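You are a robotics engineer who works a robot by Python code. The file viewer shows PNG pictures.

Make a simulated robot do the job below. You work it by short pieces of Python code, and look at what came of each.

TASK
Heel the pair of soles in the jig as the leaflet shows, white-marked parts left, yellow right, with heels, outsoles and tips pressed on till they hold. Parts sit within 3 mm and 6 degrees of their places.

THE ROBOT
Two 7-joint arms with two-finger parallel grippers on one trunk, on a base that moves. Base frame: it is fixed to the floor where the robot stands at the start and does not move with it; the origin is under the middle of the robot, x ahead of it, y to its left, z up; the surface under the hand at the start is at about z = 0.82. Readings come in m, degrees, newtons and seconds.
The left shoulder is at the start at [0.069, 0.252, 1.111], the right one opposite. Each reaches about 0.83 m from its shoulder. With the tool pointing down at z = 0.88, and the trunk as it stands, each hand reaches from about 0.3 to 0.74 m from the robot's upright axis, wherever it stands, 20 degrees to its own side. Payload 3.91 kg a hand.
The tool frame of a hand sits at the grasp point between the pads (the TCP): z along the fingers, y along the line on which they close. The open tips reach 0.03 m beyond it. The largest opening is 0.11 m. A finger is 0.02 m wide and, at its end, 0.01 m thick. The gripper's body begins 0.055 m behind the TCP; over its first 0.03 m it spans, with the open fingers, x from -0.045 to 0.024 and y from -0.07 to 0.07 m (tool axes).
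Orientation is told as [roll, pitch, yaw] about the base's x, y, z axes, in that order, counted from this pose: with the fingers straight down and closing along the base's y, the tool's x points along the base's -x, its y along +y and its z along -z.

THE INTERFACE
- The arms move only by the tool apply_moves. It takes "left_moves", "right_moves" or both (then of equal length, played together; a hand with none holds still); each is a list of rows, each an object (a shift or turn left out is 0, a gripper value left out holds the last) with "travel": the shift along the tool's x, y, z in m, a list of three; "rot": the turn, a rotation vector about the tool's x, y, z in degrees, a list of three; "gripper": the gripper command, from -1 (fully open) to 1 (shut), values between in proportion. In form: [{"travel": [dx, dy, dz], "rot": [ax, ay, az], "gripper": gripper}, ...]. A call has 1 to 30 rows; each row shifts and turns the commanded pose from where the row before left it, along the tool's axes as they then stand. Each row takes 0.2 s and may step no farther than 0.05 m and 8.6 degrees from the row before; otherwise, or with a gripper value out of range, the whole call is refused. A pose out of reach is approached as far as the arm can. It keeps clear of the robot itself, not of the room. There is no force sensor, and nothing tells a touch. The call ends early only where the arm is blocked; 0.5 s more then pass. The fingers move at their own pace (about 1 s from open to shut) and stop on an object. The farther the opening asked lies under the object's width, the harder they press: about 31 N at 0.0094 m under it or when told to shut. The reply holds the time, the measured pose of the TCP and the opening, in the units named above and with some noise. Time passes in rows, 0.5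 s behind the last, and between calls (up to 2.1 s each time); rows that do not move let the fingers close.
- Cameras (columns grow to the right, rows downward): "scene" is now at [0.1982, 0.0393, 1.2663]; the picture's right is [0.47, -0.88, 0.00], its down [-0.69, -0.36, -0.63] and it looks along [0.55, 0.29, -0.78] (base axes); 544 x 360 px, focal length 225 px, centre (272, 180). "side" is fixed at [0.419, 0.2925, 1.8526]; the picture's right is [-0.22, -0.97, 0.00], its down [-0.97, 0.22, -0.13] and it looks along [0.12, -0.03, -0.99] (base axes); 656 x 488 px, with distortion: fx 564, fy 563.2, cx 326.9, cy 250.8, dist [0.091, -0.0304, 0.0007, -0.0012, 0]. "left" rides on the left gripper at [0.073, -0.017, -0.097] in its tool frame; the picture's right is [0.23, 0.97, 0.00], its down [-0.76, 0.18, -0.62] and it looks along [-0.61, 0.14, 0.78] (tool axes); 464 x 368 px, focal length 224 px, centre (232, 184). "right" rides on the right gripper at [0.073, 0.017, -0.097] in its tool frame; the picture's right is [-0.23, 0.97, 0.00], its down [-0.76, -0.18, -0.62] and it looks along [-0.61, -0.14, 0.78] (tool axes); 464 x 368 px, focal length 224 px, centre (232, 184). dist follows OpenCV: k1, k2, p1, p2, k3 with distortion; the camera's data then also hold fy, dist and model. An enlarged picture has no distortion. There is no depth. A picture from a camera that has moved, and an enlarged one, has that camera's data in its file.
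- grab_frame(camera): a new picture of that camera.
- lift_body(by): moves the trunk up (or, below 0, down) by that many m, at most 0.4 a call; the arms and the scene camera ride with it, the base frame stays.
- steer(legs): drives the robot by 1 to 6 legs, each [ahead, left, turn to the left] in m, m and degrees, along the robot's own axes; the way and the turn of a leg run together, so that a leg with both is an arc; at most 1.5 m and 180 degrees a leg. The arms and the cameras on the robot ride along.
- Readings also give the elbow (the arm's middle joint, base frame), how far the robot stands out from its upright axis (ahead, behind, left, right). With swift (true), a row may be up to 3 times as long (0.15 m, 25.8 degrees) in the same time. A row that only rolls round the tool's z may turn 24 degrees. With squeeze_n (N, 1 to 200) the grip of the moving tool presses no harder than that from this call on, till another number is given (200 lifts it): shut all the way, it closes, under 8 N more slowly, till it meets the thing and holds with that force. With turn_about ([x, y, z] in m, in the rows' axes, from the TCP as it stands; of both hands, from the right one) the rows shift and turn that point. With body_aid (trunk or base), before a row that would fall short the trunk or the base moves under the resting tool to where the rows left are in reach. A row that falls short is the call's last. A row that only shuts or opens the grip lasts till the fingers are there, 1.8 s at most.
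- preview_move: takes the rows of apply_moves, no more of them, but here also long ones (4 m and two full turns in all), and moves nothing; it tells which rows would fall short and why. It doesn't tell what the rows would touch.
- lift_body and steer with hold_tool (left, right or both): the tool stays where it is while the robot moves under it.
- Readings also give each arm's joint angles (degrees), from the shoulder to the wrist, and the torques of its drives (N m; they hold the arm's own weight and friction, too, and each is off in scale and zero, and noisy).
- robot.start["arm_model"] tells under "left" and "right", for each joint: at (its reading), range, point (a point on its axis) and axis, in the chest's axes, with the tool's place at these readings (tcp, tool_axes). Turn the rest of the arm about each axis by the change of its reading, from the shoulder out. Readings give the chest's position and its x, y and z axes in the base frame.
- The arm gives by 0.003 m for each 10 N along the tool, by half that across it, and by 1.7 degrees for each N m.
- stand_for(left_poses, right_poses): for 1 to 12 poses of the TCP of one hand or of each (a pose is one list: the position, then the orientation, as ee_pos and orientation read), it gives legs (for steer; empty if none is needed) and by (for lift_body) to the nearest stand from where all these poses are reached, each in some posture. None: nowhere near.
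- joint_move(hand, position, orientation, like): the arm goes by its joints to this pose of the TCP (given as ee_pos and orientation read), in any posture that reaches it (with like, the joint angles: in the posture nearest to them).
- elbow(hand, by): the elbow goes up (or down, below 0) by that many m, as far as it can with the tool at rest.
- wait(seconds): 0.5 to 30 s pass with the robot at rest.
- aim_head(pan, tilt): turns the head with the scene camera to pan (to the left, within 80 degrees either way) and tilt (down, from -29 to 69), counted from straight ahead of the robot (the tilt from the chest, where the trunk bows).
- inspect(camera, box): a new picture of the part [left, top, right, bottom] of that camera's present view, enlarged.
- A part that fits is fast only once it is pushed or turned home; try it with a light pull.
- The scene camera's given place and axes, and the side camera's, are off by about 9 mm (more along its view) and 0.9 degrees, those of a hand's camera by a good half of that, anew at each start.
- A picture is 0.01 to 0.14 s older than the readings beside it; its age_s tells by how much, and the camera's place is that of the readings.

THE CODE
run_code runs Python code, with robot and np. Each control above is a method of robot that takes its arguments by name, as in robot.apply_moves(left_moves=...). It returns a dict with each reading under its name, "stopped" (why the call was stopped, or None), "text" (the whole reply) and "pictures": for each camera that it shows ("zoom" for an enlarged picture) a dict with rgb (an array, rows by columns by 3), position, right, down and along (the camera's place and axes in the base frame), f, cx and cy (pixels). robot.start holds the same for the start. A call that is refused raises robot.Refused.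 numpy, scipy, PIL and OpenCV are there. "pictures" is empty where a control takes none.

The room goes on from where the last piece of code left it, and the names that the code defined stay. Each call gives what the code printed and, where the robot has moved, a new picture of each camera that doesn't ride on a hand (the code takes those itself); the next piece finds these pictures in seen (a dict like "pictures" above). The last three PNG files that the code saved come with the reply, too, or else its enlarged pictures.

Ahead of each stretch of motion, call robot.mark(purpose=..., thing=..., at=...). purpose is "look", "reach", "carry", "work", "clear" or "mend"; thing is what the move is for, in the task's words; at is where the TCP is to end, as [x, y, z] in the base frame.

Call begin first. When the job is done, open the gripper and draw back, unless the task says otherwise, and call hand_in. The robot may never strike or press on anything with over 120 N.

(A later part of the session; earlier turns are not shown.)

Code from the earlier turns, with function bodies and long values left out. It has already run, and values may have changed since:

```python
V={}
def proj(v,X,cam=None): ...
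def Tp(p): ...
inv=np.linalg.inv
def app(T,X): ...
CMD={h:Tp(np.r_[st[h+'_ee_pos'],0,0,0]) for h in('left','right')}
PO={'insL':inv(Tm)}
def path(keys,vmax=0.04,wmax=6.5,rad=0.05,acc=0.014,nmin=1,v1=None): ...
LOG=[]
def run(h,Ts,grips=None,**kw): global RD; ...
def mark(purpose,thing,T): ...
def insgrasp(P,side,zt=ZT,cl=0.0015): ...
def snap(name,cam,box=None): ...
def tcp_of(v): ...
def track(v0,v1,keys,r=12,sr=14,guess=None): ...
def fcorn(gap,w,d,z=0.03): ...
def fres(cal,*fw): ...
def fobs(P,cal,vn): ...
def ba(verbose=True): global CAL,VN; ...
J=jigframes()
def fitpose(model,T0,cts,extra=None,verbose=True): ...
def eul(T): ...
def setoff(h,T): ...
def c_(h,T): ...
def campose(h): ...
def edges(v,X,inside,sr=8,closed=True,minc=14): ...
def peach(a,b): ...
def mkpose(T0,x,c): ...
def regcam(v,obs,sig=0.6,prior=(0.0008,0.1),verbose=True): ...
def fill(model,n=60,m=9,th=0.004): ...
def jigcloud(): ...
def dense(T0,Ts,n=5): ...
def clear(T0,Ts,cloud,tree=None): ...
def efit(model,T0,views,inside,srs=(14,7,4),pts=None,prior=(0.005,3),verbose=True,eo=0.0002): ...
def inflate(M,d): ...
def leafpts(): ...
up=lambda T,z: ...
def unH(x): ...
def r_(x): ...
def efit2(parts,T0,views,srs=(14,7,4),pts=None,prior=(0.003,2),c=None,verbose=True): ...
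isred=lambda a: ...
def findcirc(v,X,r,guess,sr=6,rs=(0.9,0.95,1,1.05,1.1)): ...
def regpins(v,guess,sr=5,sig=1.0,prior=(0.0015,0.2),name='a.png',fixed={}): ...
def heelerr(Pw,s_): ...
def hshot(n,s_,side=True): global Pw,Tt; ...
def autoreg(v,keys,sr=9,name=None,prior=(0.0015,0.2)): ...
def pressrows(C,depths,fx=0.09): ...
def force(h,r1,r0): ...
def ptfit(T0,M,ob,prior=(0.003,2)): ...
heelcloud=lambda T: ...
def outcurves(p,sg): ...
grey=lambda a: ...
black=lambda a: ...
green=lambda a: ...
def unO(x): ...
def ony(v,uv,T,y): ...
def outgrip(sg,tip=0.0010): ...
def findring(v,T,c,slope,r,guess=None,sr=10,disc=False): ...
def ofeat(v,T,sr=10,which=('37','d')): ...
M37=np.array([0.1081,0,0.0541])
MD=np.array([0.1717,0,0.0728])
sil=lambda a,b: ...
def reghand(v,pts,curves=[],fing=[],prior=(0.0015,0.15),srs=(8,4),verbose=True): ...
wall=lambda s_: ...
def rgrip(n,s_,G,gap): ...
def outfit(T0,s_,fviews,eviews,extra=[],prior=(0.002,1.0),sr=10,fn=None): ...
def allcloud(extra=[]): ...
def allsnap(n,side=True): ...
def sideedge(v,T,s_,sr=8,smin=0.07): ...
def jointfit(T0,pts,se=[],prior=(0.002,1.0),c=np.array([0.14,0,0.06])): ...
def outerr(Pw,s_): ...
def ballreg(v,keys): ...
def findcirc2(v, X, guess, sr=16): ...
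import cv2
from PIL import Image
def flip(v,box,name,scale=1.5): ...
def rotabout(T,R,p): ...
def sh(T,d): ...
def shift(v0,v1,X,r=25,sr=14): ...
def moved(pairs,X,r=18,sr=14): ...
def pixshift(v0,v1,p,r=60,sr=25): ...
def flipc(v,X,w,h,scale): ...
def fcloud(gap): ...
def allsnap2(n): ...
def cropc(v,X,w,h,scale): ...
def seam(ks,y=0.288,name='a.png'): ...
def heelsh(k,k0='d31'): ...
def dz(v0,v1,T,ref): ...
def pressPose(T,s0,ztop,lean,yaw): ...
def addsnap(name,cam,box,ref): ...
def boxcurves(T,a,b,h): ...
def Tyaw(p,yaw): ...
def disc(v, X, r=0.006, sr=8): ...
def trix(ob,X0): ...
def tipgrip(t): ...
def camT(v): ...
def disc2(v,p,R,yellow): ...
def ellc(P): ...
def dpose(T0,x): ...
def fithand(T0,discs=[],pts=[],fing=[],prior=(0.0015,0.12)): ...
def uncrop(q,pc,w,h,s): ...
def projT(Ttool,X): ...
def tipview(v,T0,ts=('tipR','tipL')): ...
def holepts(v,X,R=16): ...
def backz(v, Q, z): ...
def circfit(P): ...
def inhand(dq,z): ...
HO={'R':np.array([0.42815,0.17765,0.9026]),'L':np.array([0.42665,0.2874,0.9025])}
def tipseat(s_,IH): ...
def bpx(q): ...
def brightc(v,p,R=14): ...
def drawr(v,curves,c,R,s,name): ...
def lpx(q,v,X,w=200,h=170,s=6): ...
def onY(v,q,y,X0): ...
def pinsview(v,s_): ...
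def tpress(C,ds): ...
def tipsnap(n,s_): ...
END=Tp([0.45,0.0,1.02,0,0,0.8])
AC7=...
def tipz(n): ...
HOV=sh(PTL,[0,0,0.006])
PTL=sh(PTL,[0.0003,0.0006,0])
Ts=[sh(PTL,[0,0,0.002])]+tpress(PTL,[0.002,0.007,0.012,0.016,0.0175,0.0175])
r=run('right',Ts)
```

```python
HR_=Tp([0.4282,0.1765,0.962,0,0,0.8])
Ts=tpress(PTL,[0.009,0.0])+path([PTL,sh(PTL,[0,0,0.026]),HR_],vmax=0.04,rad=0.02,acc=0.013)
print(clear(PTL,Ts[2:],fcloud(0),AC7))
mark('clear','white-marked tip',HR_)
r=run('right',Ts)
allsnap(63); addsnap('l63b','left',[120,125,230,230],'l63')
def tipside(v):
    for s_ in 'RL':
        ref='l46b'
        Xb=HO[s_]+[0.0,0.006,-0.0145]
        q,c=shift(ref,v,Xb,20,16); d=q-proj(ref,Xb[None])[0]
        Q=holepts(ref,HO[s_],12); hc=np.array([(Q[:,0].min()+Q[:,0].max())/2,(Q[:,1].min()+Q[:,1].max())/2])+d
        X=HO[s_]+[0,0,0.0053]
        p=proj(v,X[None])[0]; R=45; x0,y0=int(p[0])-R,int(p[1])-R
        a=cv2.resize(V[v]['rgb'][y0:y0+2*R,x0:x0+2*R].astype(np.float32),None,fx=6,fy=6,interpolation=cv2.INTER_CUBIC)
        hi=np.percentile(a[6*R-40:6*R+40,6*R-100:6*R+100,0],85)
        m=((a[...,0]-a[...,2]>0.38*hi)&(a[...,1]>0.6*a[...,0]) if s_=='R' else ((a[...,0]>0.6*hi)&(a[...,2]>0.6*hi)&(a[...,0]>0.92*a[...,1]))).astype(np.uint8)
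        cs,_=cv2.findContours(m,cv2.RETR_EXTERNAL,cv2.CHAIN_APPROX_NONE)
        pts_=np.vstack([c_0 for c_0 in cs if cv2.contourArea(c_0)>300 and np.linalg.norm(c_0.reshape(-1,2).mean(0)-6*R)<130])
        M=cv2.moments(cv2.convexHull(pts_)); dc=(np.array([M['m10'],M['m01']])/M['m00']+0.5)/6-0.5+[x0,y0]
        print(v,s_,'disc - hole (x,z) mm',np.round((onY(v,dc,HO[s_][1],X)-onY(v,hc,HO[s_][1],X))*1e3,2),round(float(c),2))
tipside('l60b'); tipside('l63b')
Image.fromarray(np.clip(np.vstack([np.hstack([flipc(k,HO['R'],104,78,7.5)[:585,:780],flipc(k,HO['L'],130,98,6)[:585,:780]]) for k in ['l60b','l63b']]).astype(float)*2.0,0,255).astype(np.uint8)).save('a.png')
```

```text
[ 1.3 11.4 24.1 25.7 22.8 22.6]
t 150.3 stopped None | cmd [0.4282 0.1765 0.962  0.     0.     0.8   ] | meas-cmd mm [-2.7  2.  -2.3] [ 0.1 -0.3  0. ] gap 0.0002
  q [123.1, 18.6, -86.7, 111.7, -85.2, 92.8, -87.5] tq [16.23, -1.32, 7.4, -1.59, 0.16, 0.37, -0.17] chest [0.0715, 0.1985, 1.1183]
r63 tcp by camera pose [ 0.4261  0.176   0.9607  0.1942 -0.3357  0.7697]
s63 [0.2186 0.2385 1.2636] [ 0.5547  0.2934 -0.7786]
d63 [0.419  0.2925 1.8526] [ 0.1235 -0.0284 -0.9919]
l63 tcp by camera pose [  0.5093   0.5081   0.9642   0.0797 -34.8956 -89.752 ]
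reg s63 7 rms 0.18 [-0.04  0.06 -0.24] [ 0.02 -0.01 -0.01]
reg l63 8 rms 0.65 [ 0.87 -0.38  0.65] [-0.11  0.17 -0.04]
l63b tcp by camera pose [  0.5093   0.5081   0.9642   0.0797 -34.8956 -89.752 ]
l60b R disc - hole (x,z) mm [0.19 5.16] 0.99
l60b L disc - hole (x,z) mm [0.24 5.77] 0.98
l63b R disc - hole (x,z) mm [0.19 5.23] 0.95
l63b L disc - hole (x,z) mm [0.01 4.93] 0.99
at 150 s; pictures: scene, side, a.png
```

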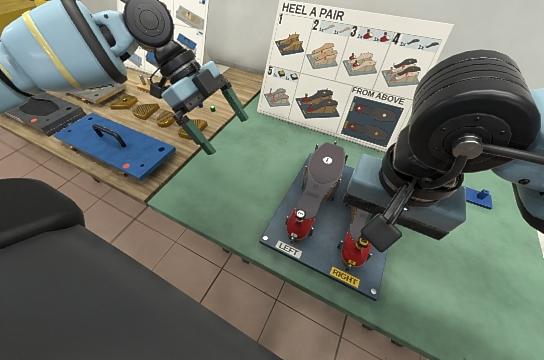

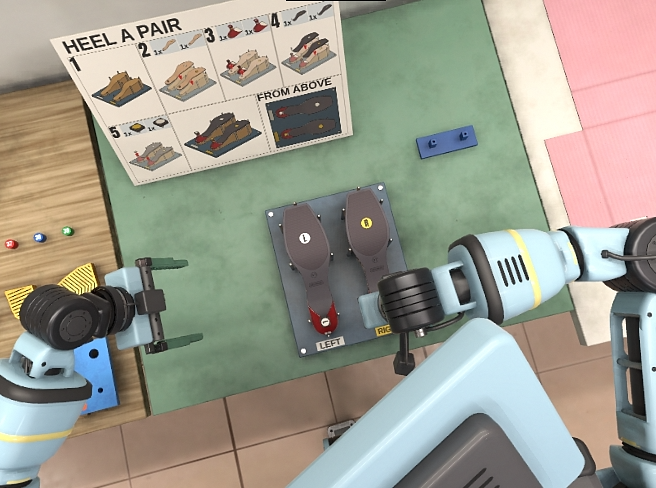

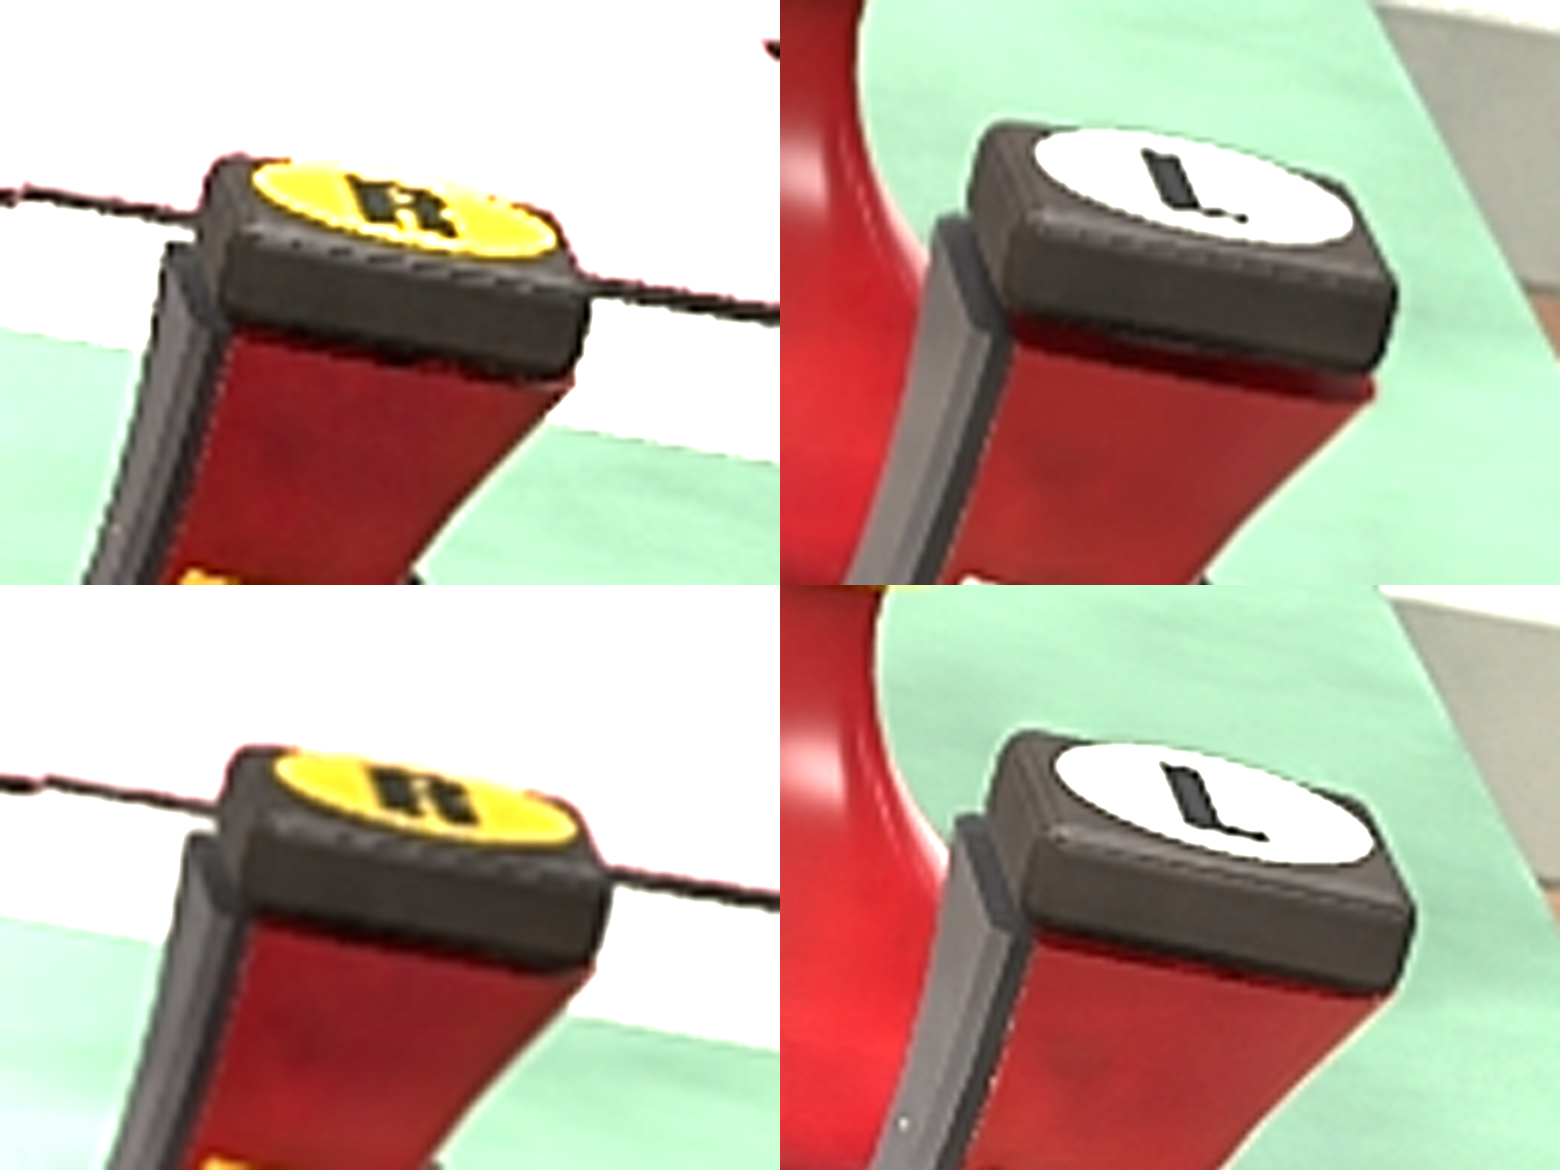

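```python
PTR=Tp([0.4288,0.1765,0.9381,0,0,0.8])
Ts=path([CMD['right'],sh(PTR,[0,0,0.002])],vmax=0.01,acc=0.006)+tpress(PTR,[0.002,0.007,0.012,0.016,0.0175,0.0175])
mark('work','yellow-marked tip',Ts[-1])
r=run('right',Ts)
print(force('right',LOG[-1][2],LOG[-2][2]))
tipsnap(64,'R')
```

```text
t 152.6 stopped None | cmd [0.43   0.1774 0.9206 0.     0.     0.8   ] | meas-cmd mm [-3.2  1.1 16.7] [ 0.3 -0.8  0. ] gap 0.0002
  q [121.5, 18.5, -89.3, 111.7, -88.0, 90.4, -87.7] tq [3.7, -0.82, -4.65, -2.32, -1.46, -0.83, -0.16] chest [0.0689, 0.1987, 1.1188]
(array([  6.2906,   3.1434, -39.7231]), array([ 0.3399,  0.01  ,  0.3274, -0.0145, -0.0025, -0.0005,  0.    ]), array([-12.53,   0.5 , -12.05,  -0.73,  -1.62,  -1.2 ,   0.01]))
r64 tcp by camera pose [ 0.4267  0.177   0.9374  0.2486 -0.6112  0.7746]
s64 [0.2155 0.238  1.2642] [ 0.5567  0.2936 -0.7771]
d64 [0.419  0.2925 1.8526] [ 0.1235 -0.0284 -0.9919]
l64 tcp by camera pose [  0.5078   0.506    0.9651   0.117  -34.786  -89.7732]
reg s64 6 rms 0.17 [ 0.04  0.07 -0.17] [0.   0.   0.02]
reg l64 8 rms 0.72 [0.25 1.37 0.28] [-0.15  0.13 -0.05]
r64 tcp by camera pose [ 0.4267  0.177   0.9374  0.2486 -0.6112  0.7746]
l64b tcp by camera pose [  0.5078   0.506    0.9651   0.117  -34.786  -89.7732]
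at 153 s; pictures: scene, side, b.png, a.png
```

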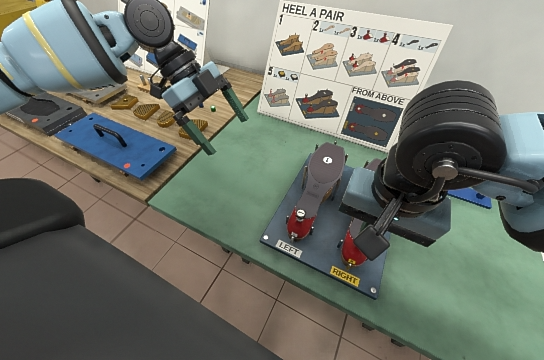

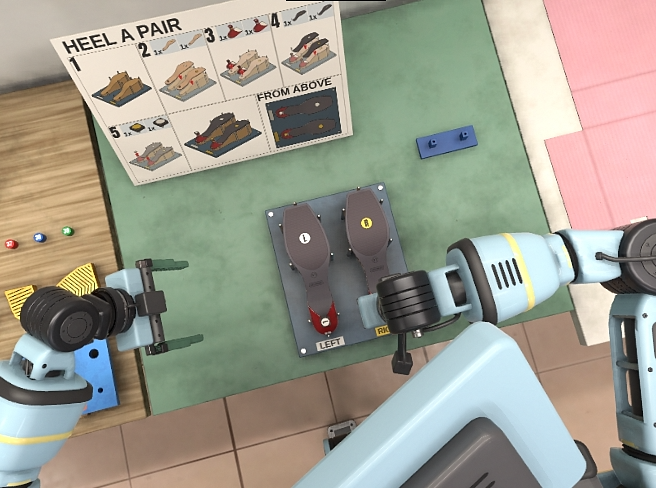

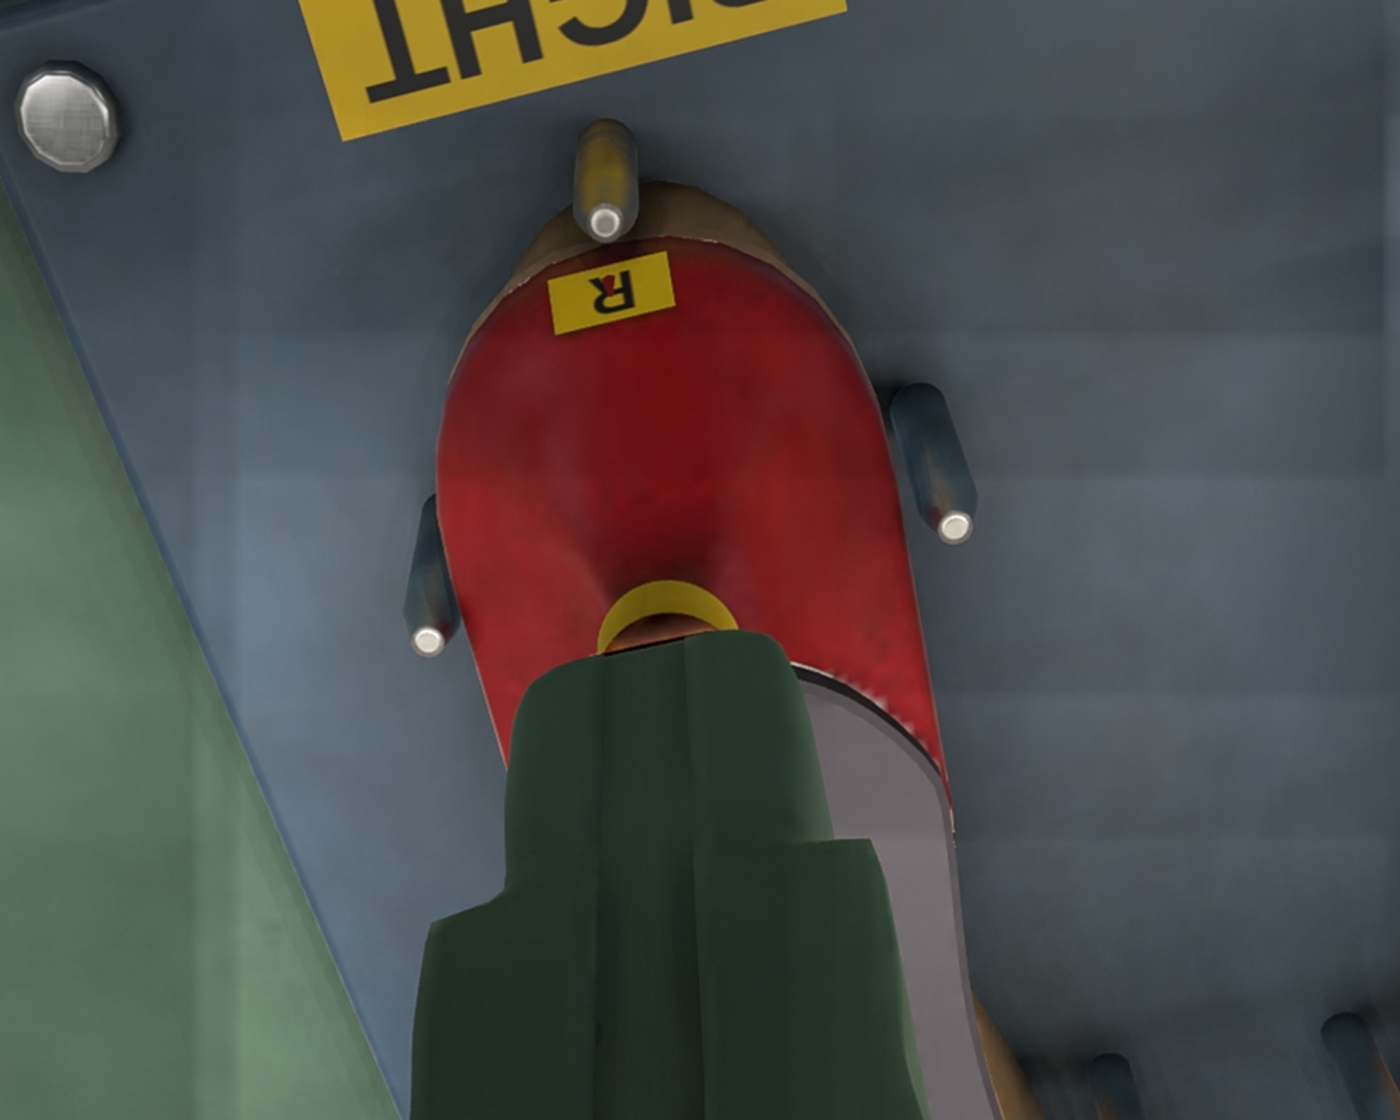

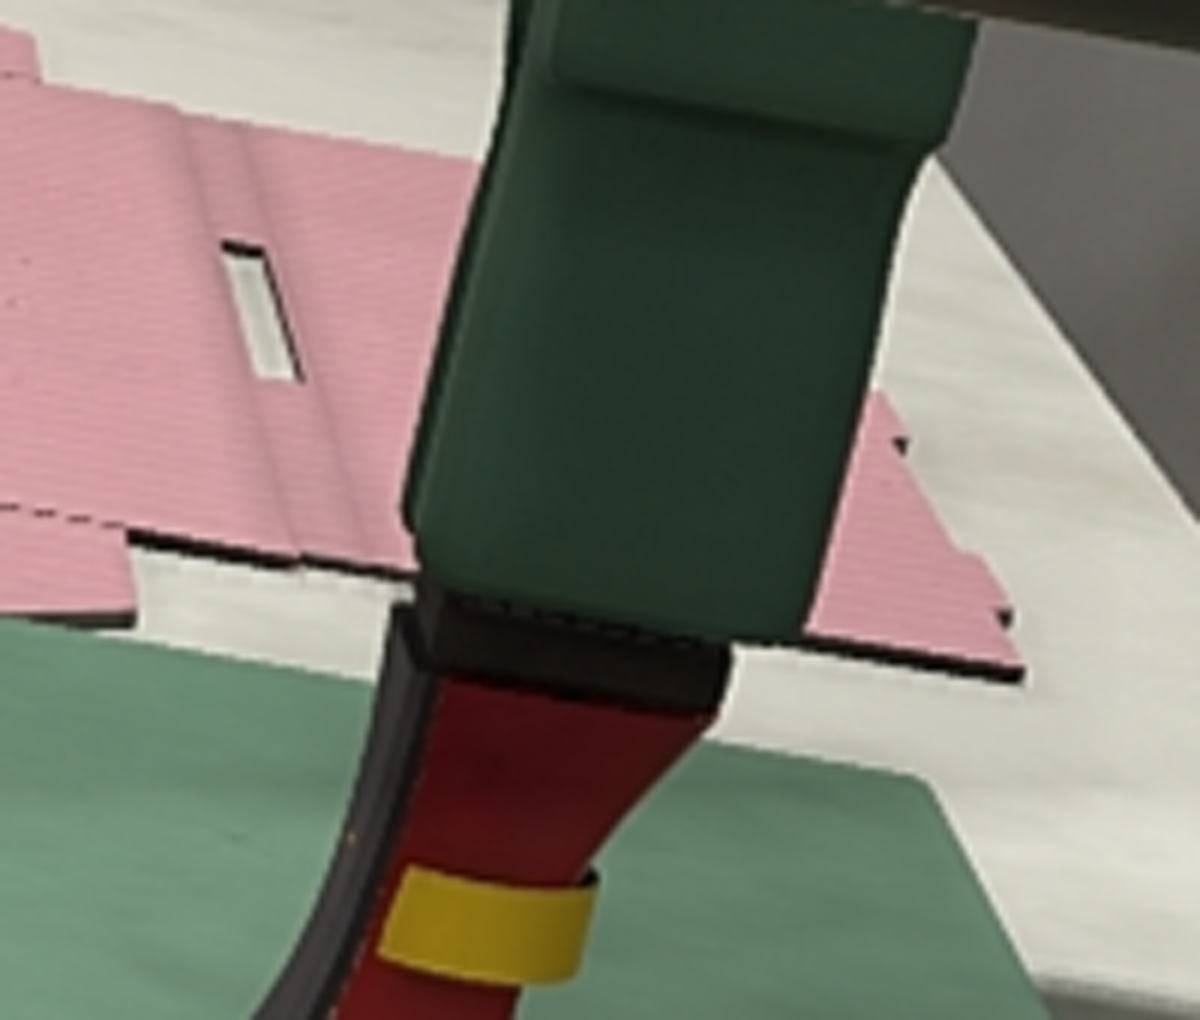

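```python
Ts=tpress(PTR,[0.009,0.0])+path([PTR,sh(PTR,[0,0,0.045]),END],vmax=0.045,rad=0.03,acc=0.013)
print(clear(PTR,Ts[2:],fcloud(0),AC7),clear(PTR,Ts[2:],fcloud(0.11),AC7))
mark('clear','yellow-marked tip',END)
r=run('right',Ts,[1.0,1.0,1.0]+[-1.0]*(len(Ts)-3))
allsnap(65); addsnap('l65b','left',[100,110,340,270],'l65')
tipside('l65b'); tz=tipz(65)
for s_ in 'LR':
    o={v:ofeat(v,PO['ins'+s_]) for v in ['s65','d65']}
    P={k:trix({v:o[v][k] for v in o},app(PO['ins'+s_],M[None])[0])[0] for k,M in (('37',M37),('d',MD))}
    print(s_,'in jig frame mm: 37',np.round(app(inv(J[s_]),P['37'][None])[0]*1e3,1),'disc',np.round(app(inv(J[s_]),P['d'][None])[0]*1e3,1),'tip',np.round(app(inv(J[s_]),tz[s_][None])[0]*1e3,1))
print(r['left_finger_gap'],r['right_finger_gap'])
flip('l65b',[850,760,1850,1350],'a.png',1.55)
Image.fromarray(np.clip(np.vstack([np.hstack([flipc(k,HO['R'],104,78,7.5)[:585,:780],flipc(k,HO['L'],130,98,6)[:585,:780]]) for k in ['l63b','l65b']]).astype(float)*2.0,0,255).astype(np.uint8)).save('b.png')
p=proj('d65',np.array([[0.52,0.233,0.87]]))[0].astype(int)
Image.fromarray(V['d65']['rgb'][p[1]-560:p[1]+560,p[0]-520:p[0]+520]).save('c.png')
```

```text
[  1.1  11.9  33.1  54.8  86.6 124.  153.8 171.1] [ 37.4  39.8  49.6  52.1  60.7  84.  109.2 125.8]
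t 155.0 stopped None | cmd [0.45 0.   1.02 0.   0.   0.8 ] | meas-cmd mm [-0.8  3.2 -0.6] [ 0.1 -0.1  0. ] gap 0.1101
  q [126.1, 47.4, -80.6, 119.0, -78.5, 100.3, -107.8] tq [14.68, -1.01, 6.73, -1.69, -0.03, 0.38, -0.09] chest [0.0709, 0.1993, 1.1222]
r65 tcp by camera pose [ 0.4503  0.0011  1.0191  0.0589 -0.0347  0.8965]
s65 [0.2174 0.2385 1.2675] [ 0.5547  0.2934 -0.7786]
d65 [0.419  0.2925 1.8526] [ 0.1235 -0.0284 -0.9919]
l65 tcp by camera pose [  0.5093   0.5071   0.9655   0.0307 -34.8203 -89.8091]
reg s65 10 rms 0.23 [-0.21  0.05 -0.16] [ 0.   -0.02 -0.  ]
reg l65 8 rms 0.58 [ 0.78  0.54 -0.56] [-0.17  0.13  0.02]
l65b tcp by camera pose [  0.5093   0.5071   0.9655   0.0307 -34.8203 -89.8091]
l65b R disc - hole (x,z) mm [0.06 5.  ] 0.99
l65b L disc - hole (x,z) mm [0.02 4.91] 0.98
R tip top - hole, mm [-0.23 -0.64  4.67] [-0.2 -0.1  0.2 -0. ]
L tip top - hole, mm [-0.2   0.17  4.77] [ 0.1  0.  -0.1  0.1]
s65 37 [   9.   1894.16 1125.27    0.98] s65 disc [  47.2  1965.14  967.36    1.02]
d65 37 [  12.4  1889.93 1608.52    0.97] d65 disc [  72.2  1835.39 1387.83    1.02]
L in jig frame mm: 37 [108.   -0.5  53.1] disc [171.6  -0.5  71.9] tip [24.5 -0.2 72.8]
s65 37 [   9.9  2219.53 1252.63    0.98] s65 disc [  31.1  2278.69 1077.31    1.02]
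d65 37 [  12.7  2257.29 1518.2     0.97] d65 disc [  48.3  2205.51 1297.42    1.02]
R in jig frame mm: 37 [108.   -0.3  53.3] disc [171.6   0.2  71.8] tip [24.6 -0.7 72.8]
0.1102 0.1101
at 155 s; pictures: scene, side, a.png, b.png, c.png
```

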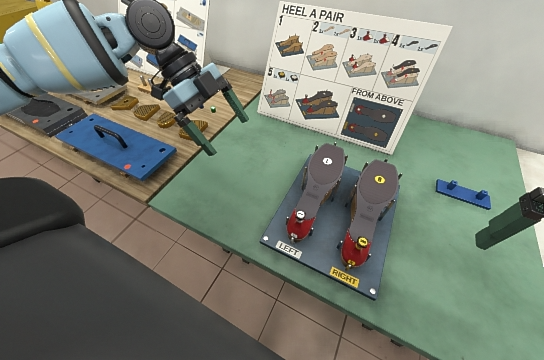

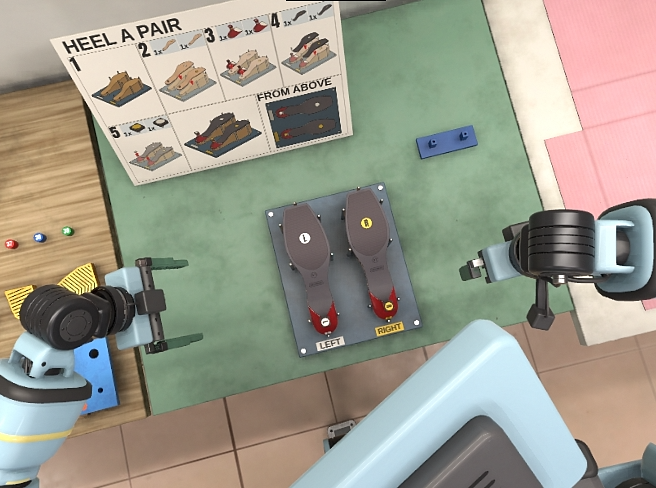

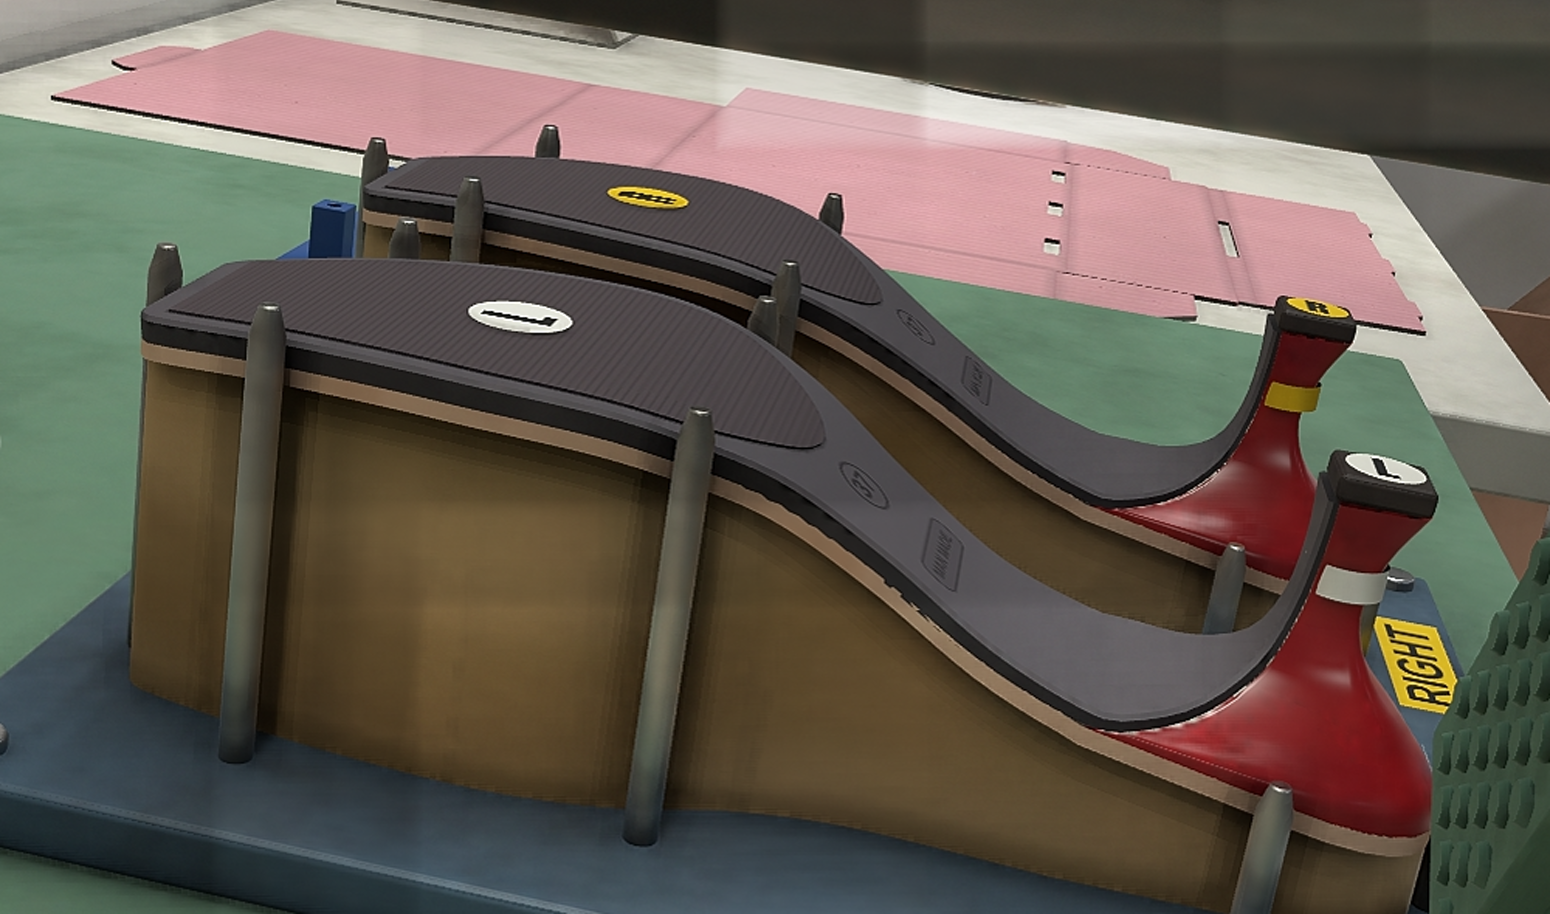

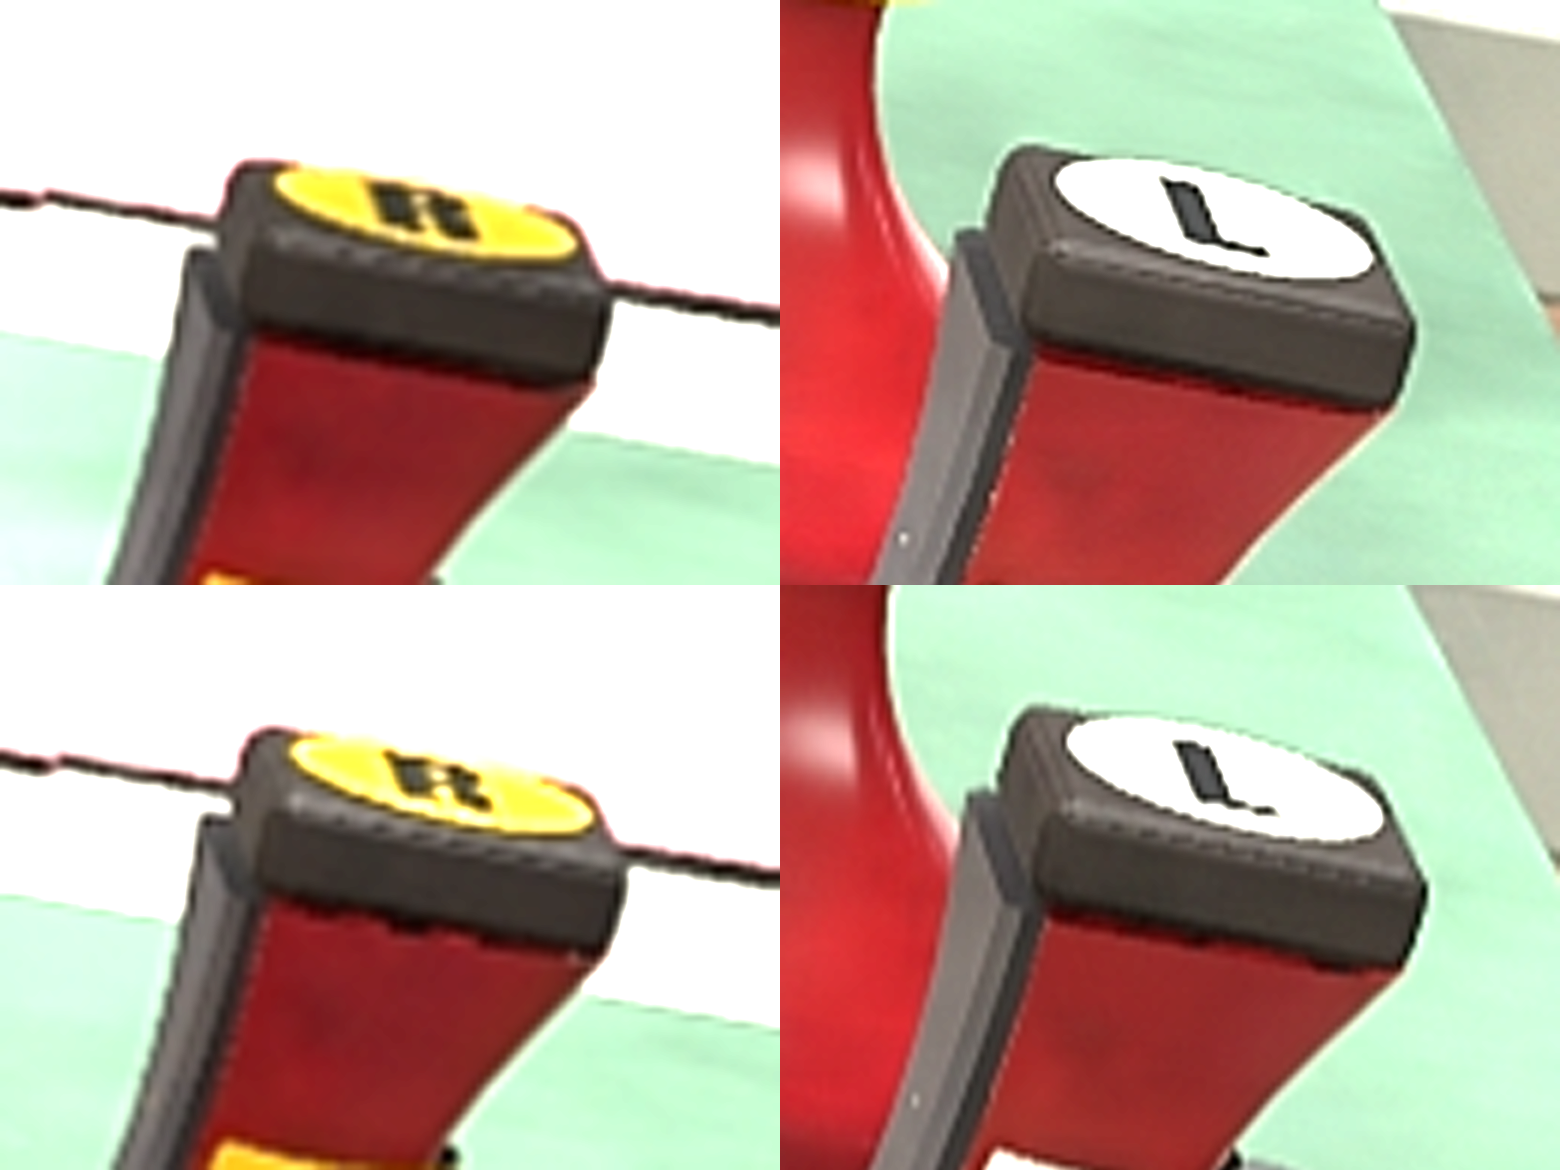

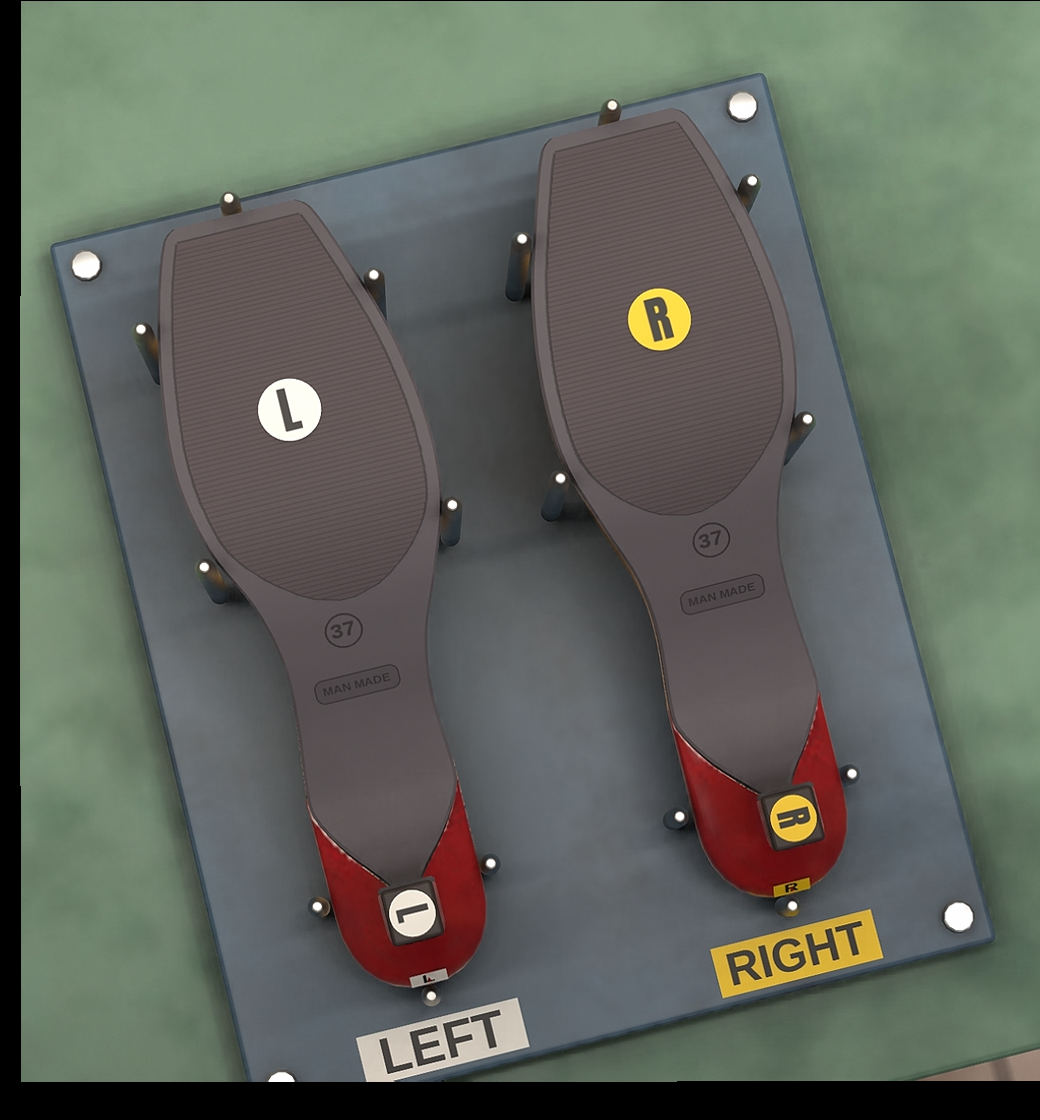

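```python
from PIL import Image
r = robot.grab_frame(camera="scene")
Image.fromarray(r["pictures"]["scene"]["rgb"]).resize((1088,720)).save("final_scene.png")
print(r["text"][:1500])
r2 = robot.grab_frame(camera="side")
Image.fromarray(r2["pictures"]["side"]["rgb"]).resize((1312,976)).save("final_side.png")
```

```text
taken
at 155 s; pictures: final_scene.png, final_side.png
```

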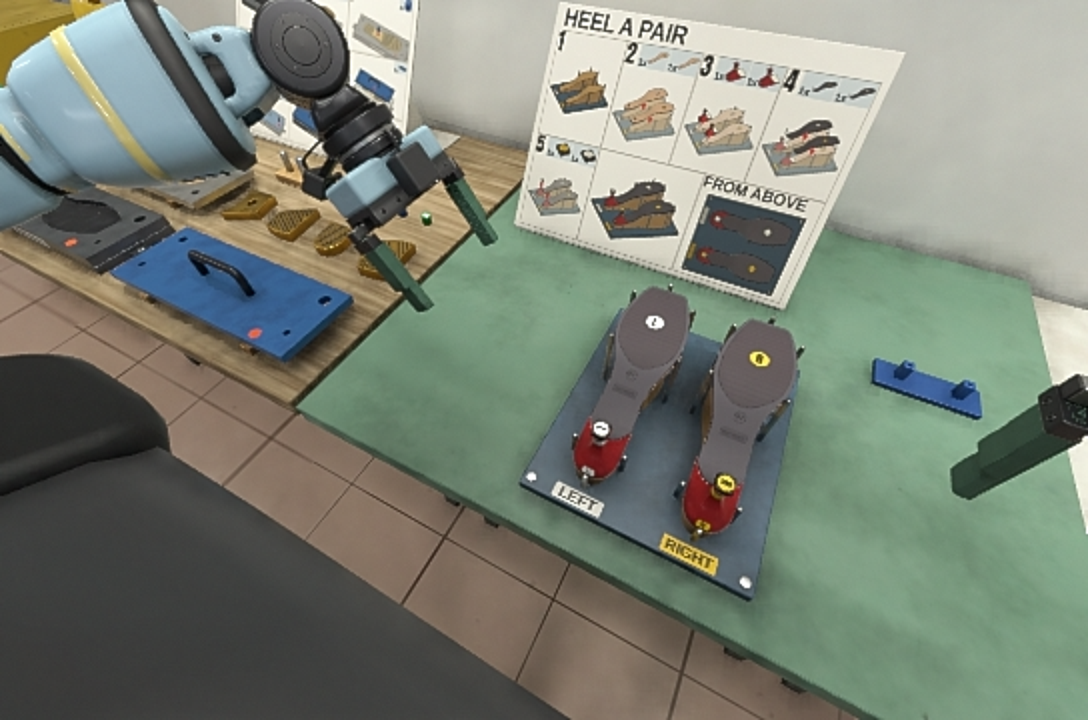

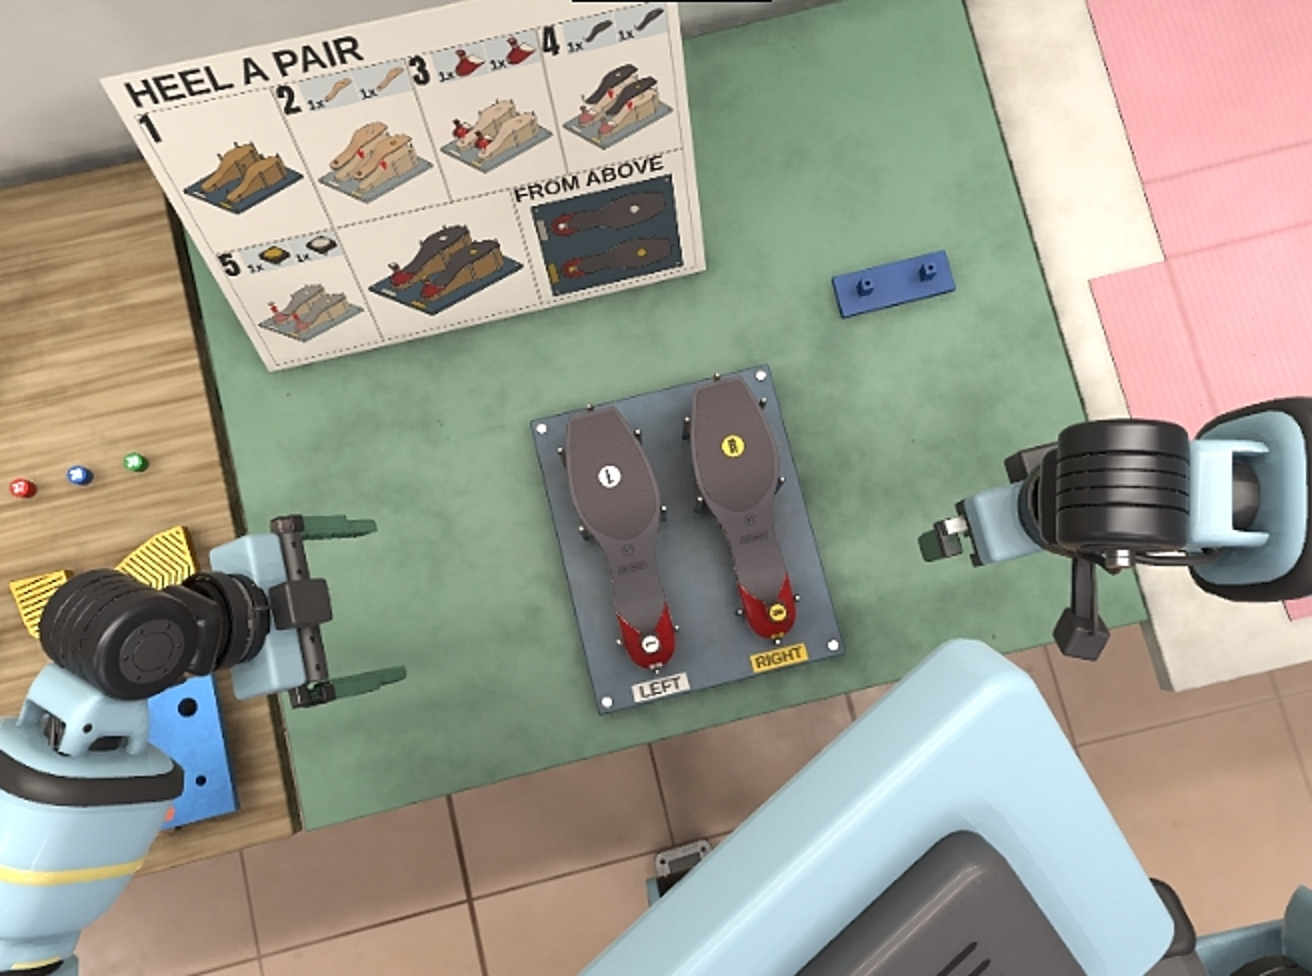

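Request:
hand_in()

```text
Handed in.
```

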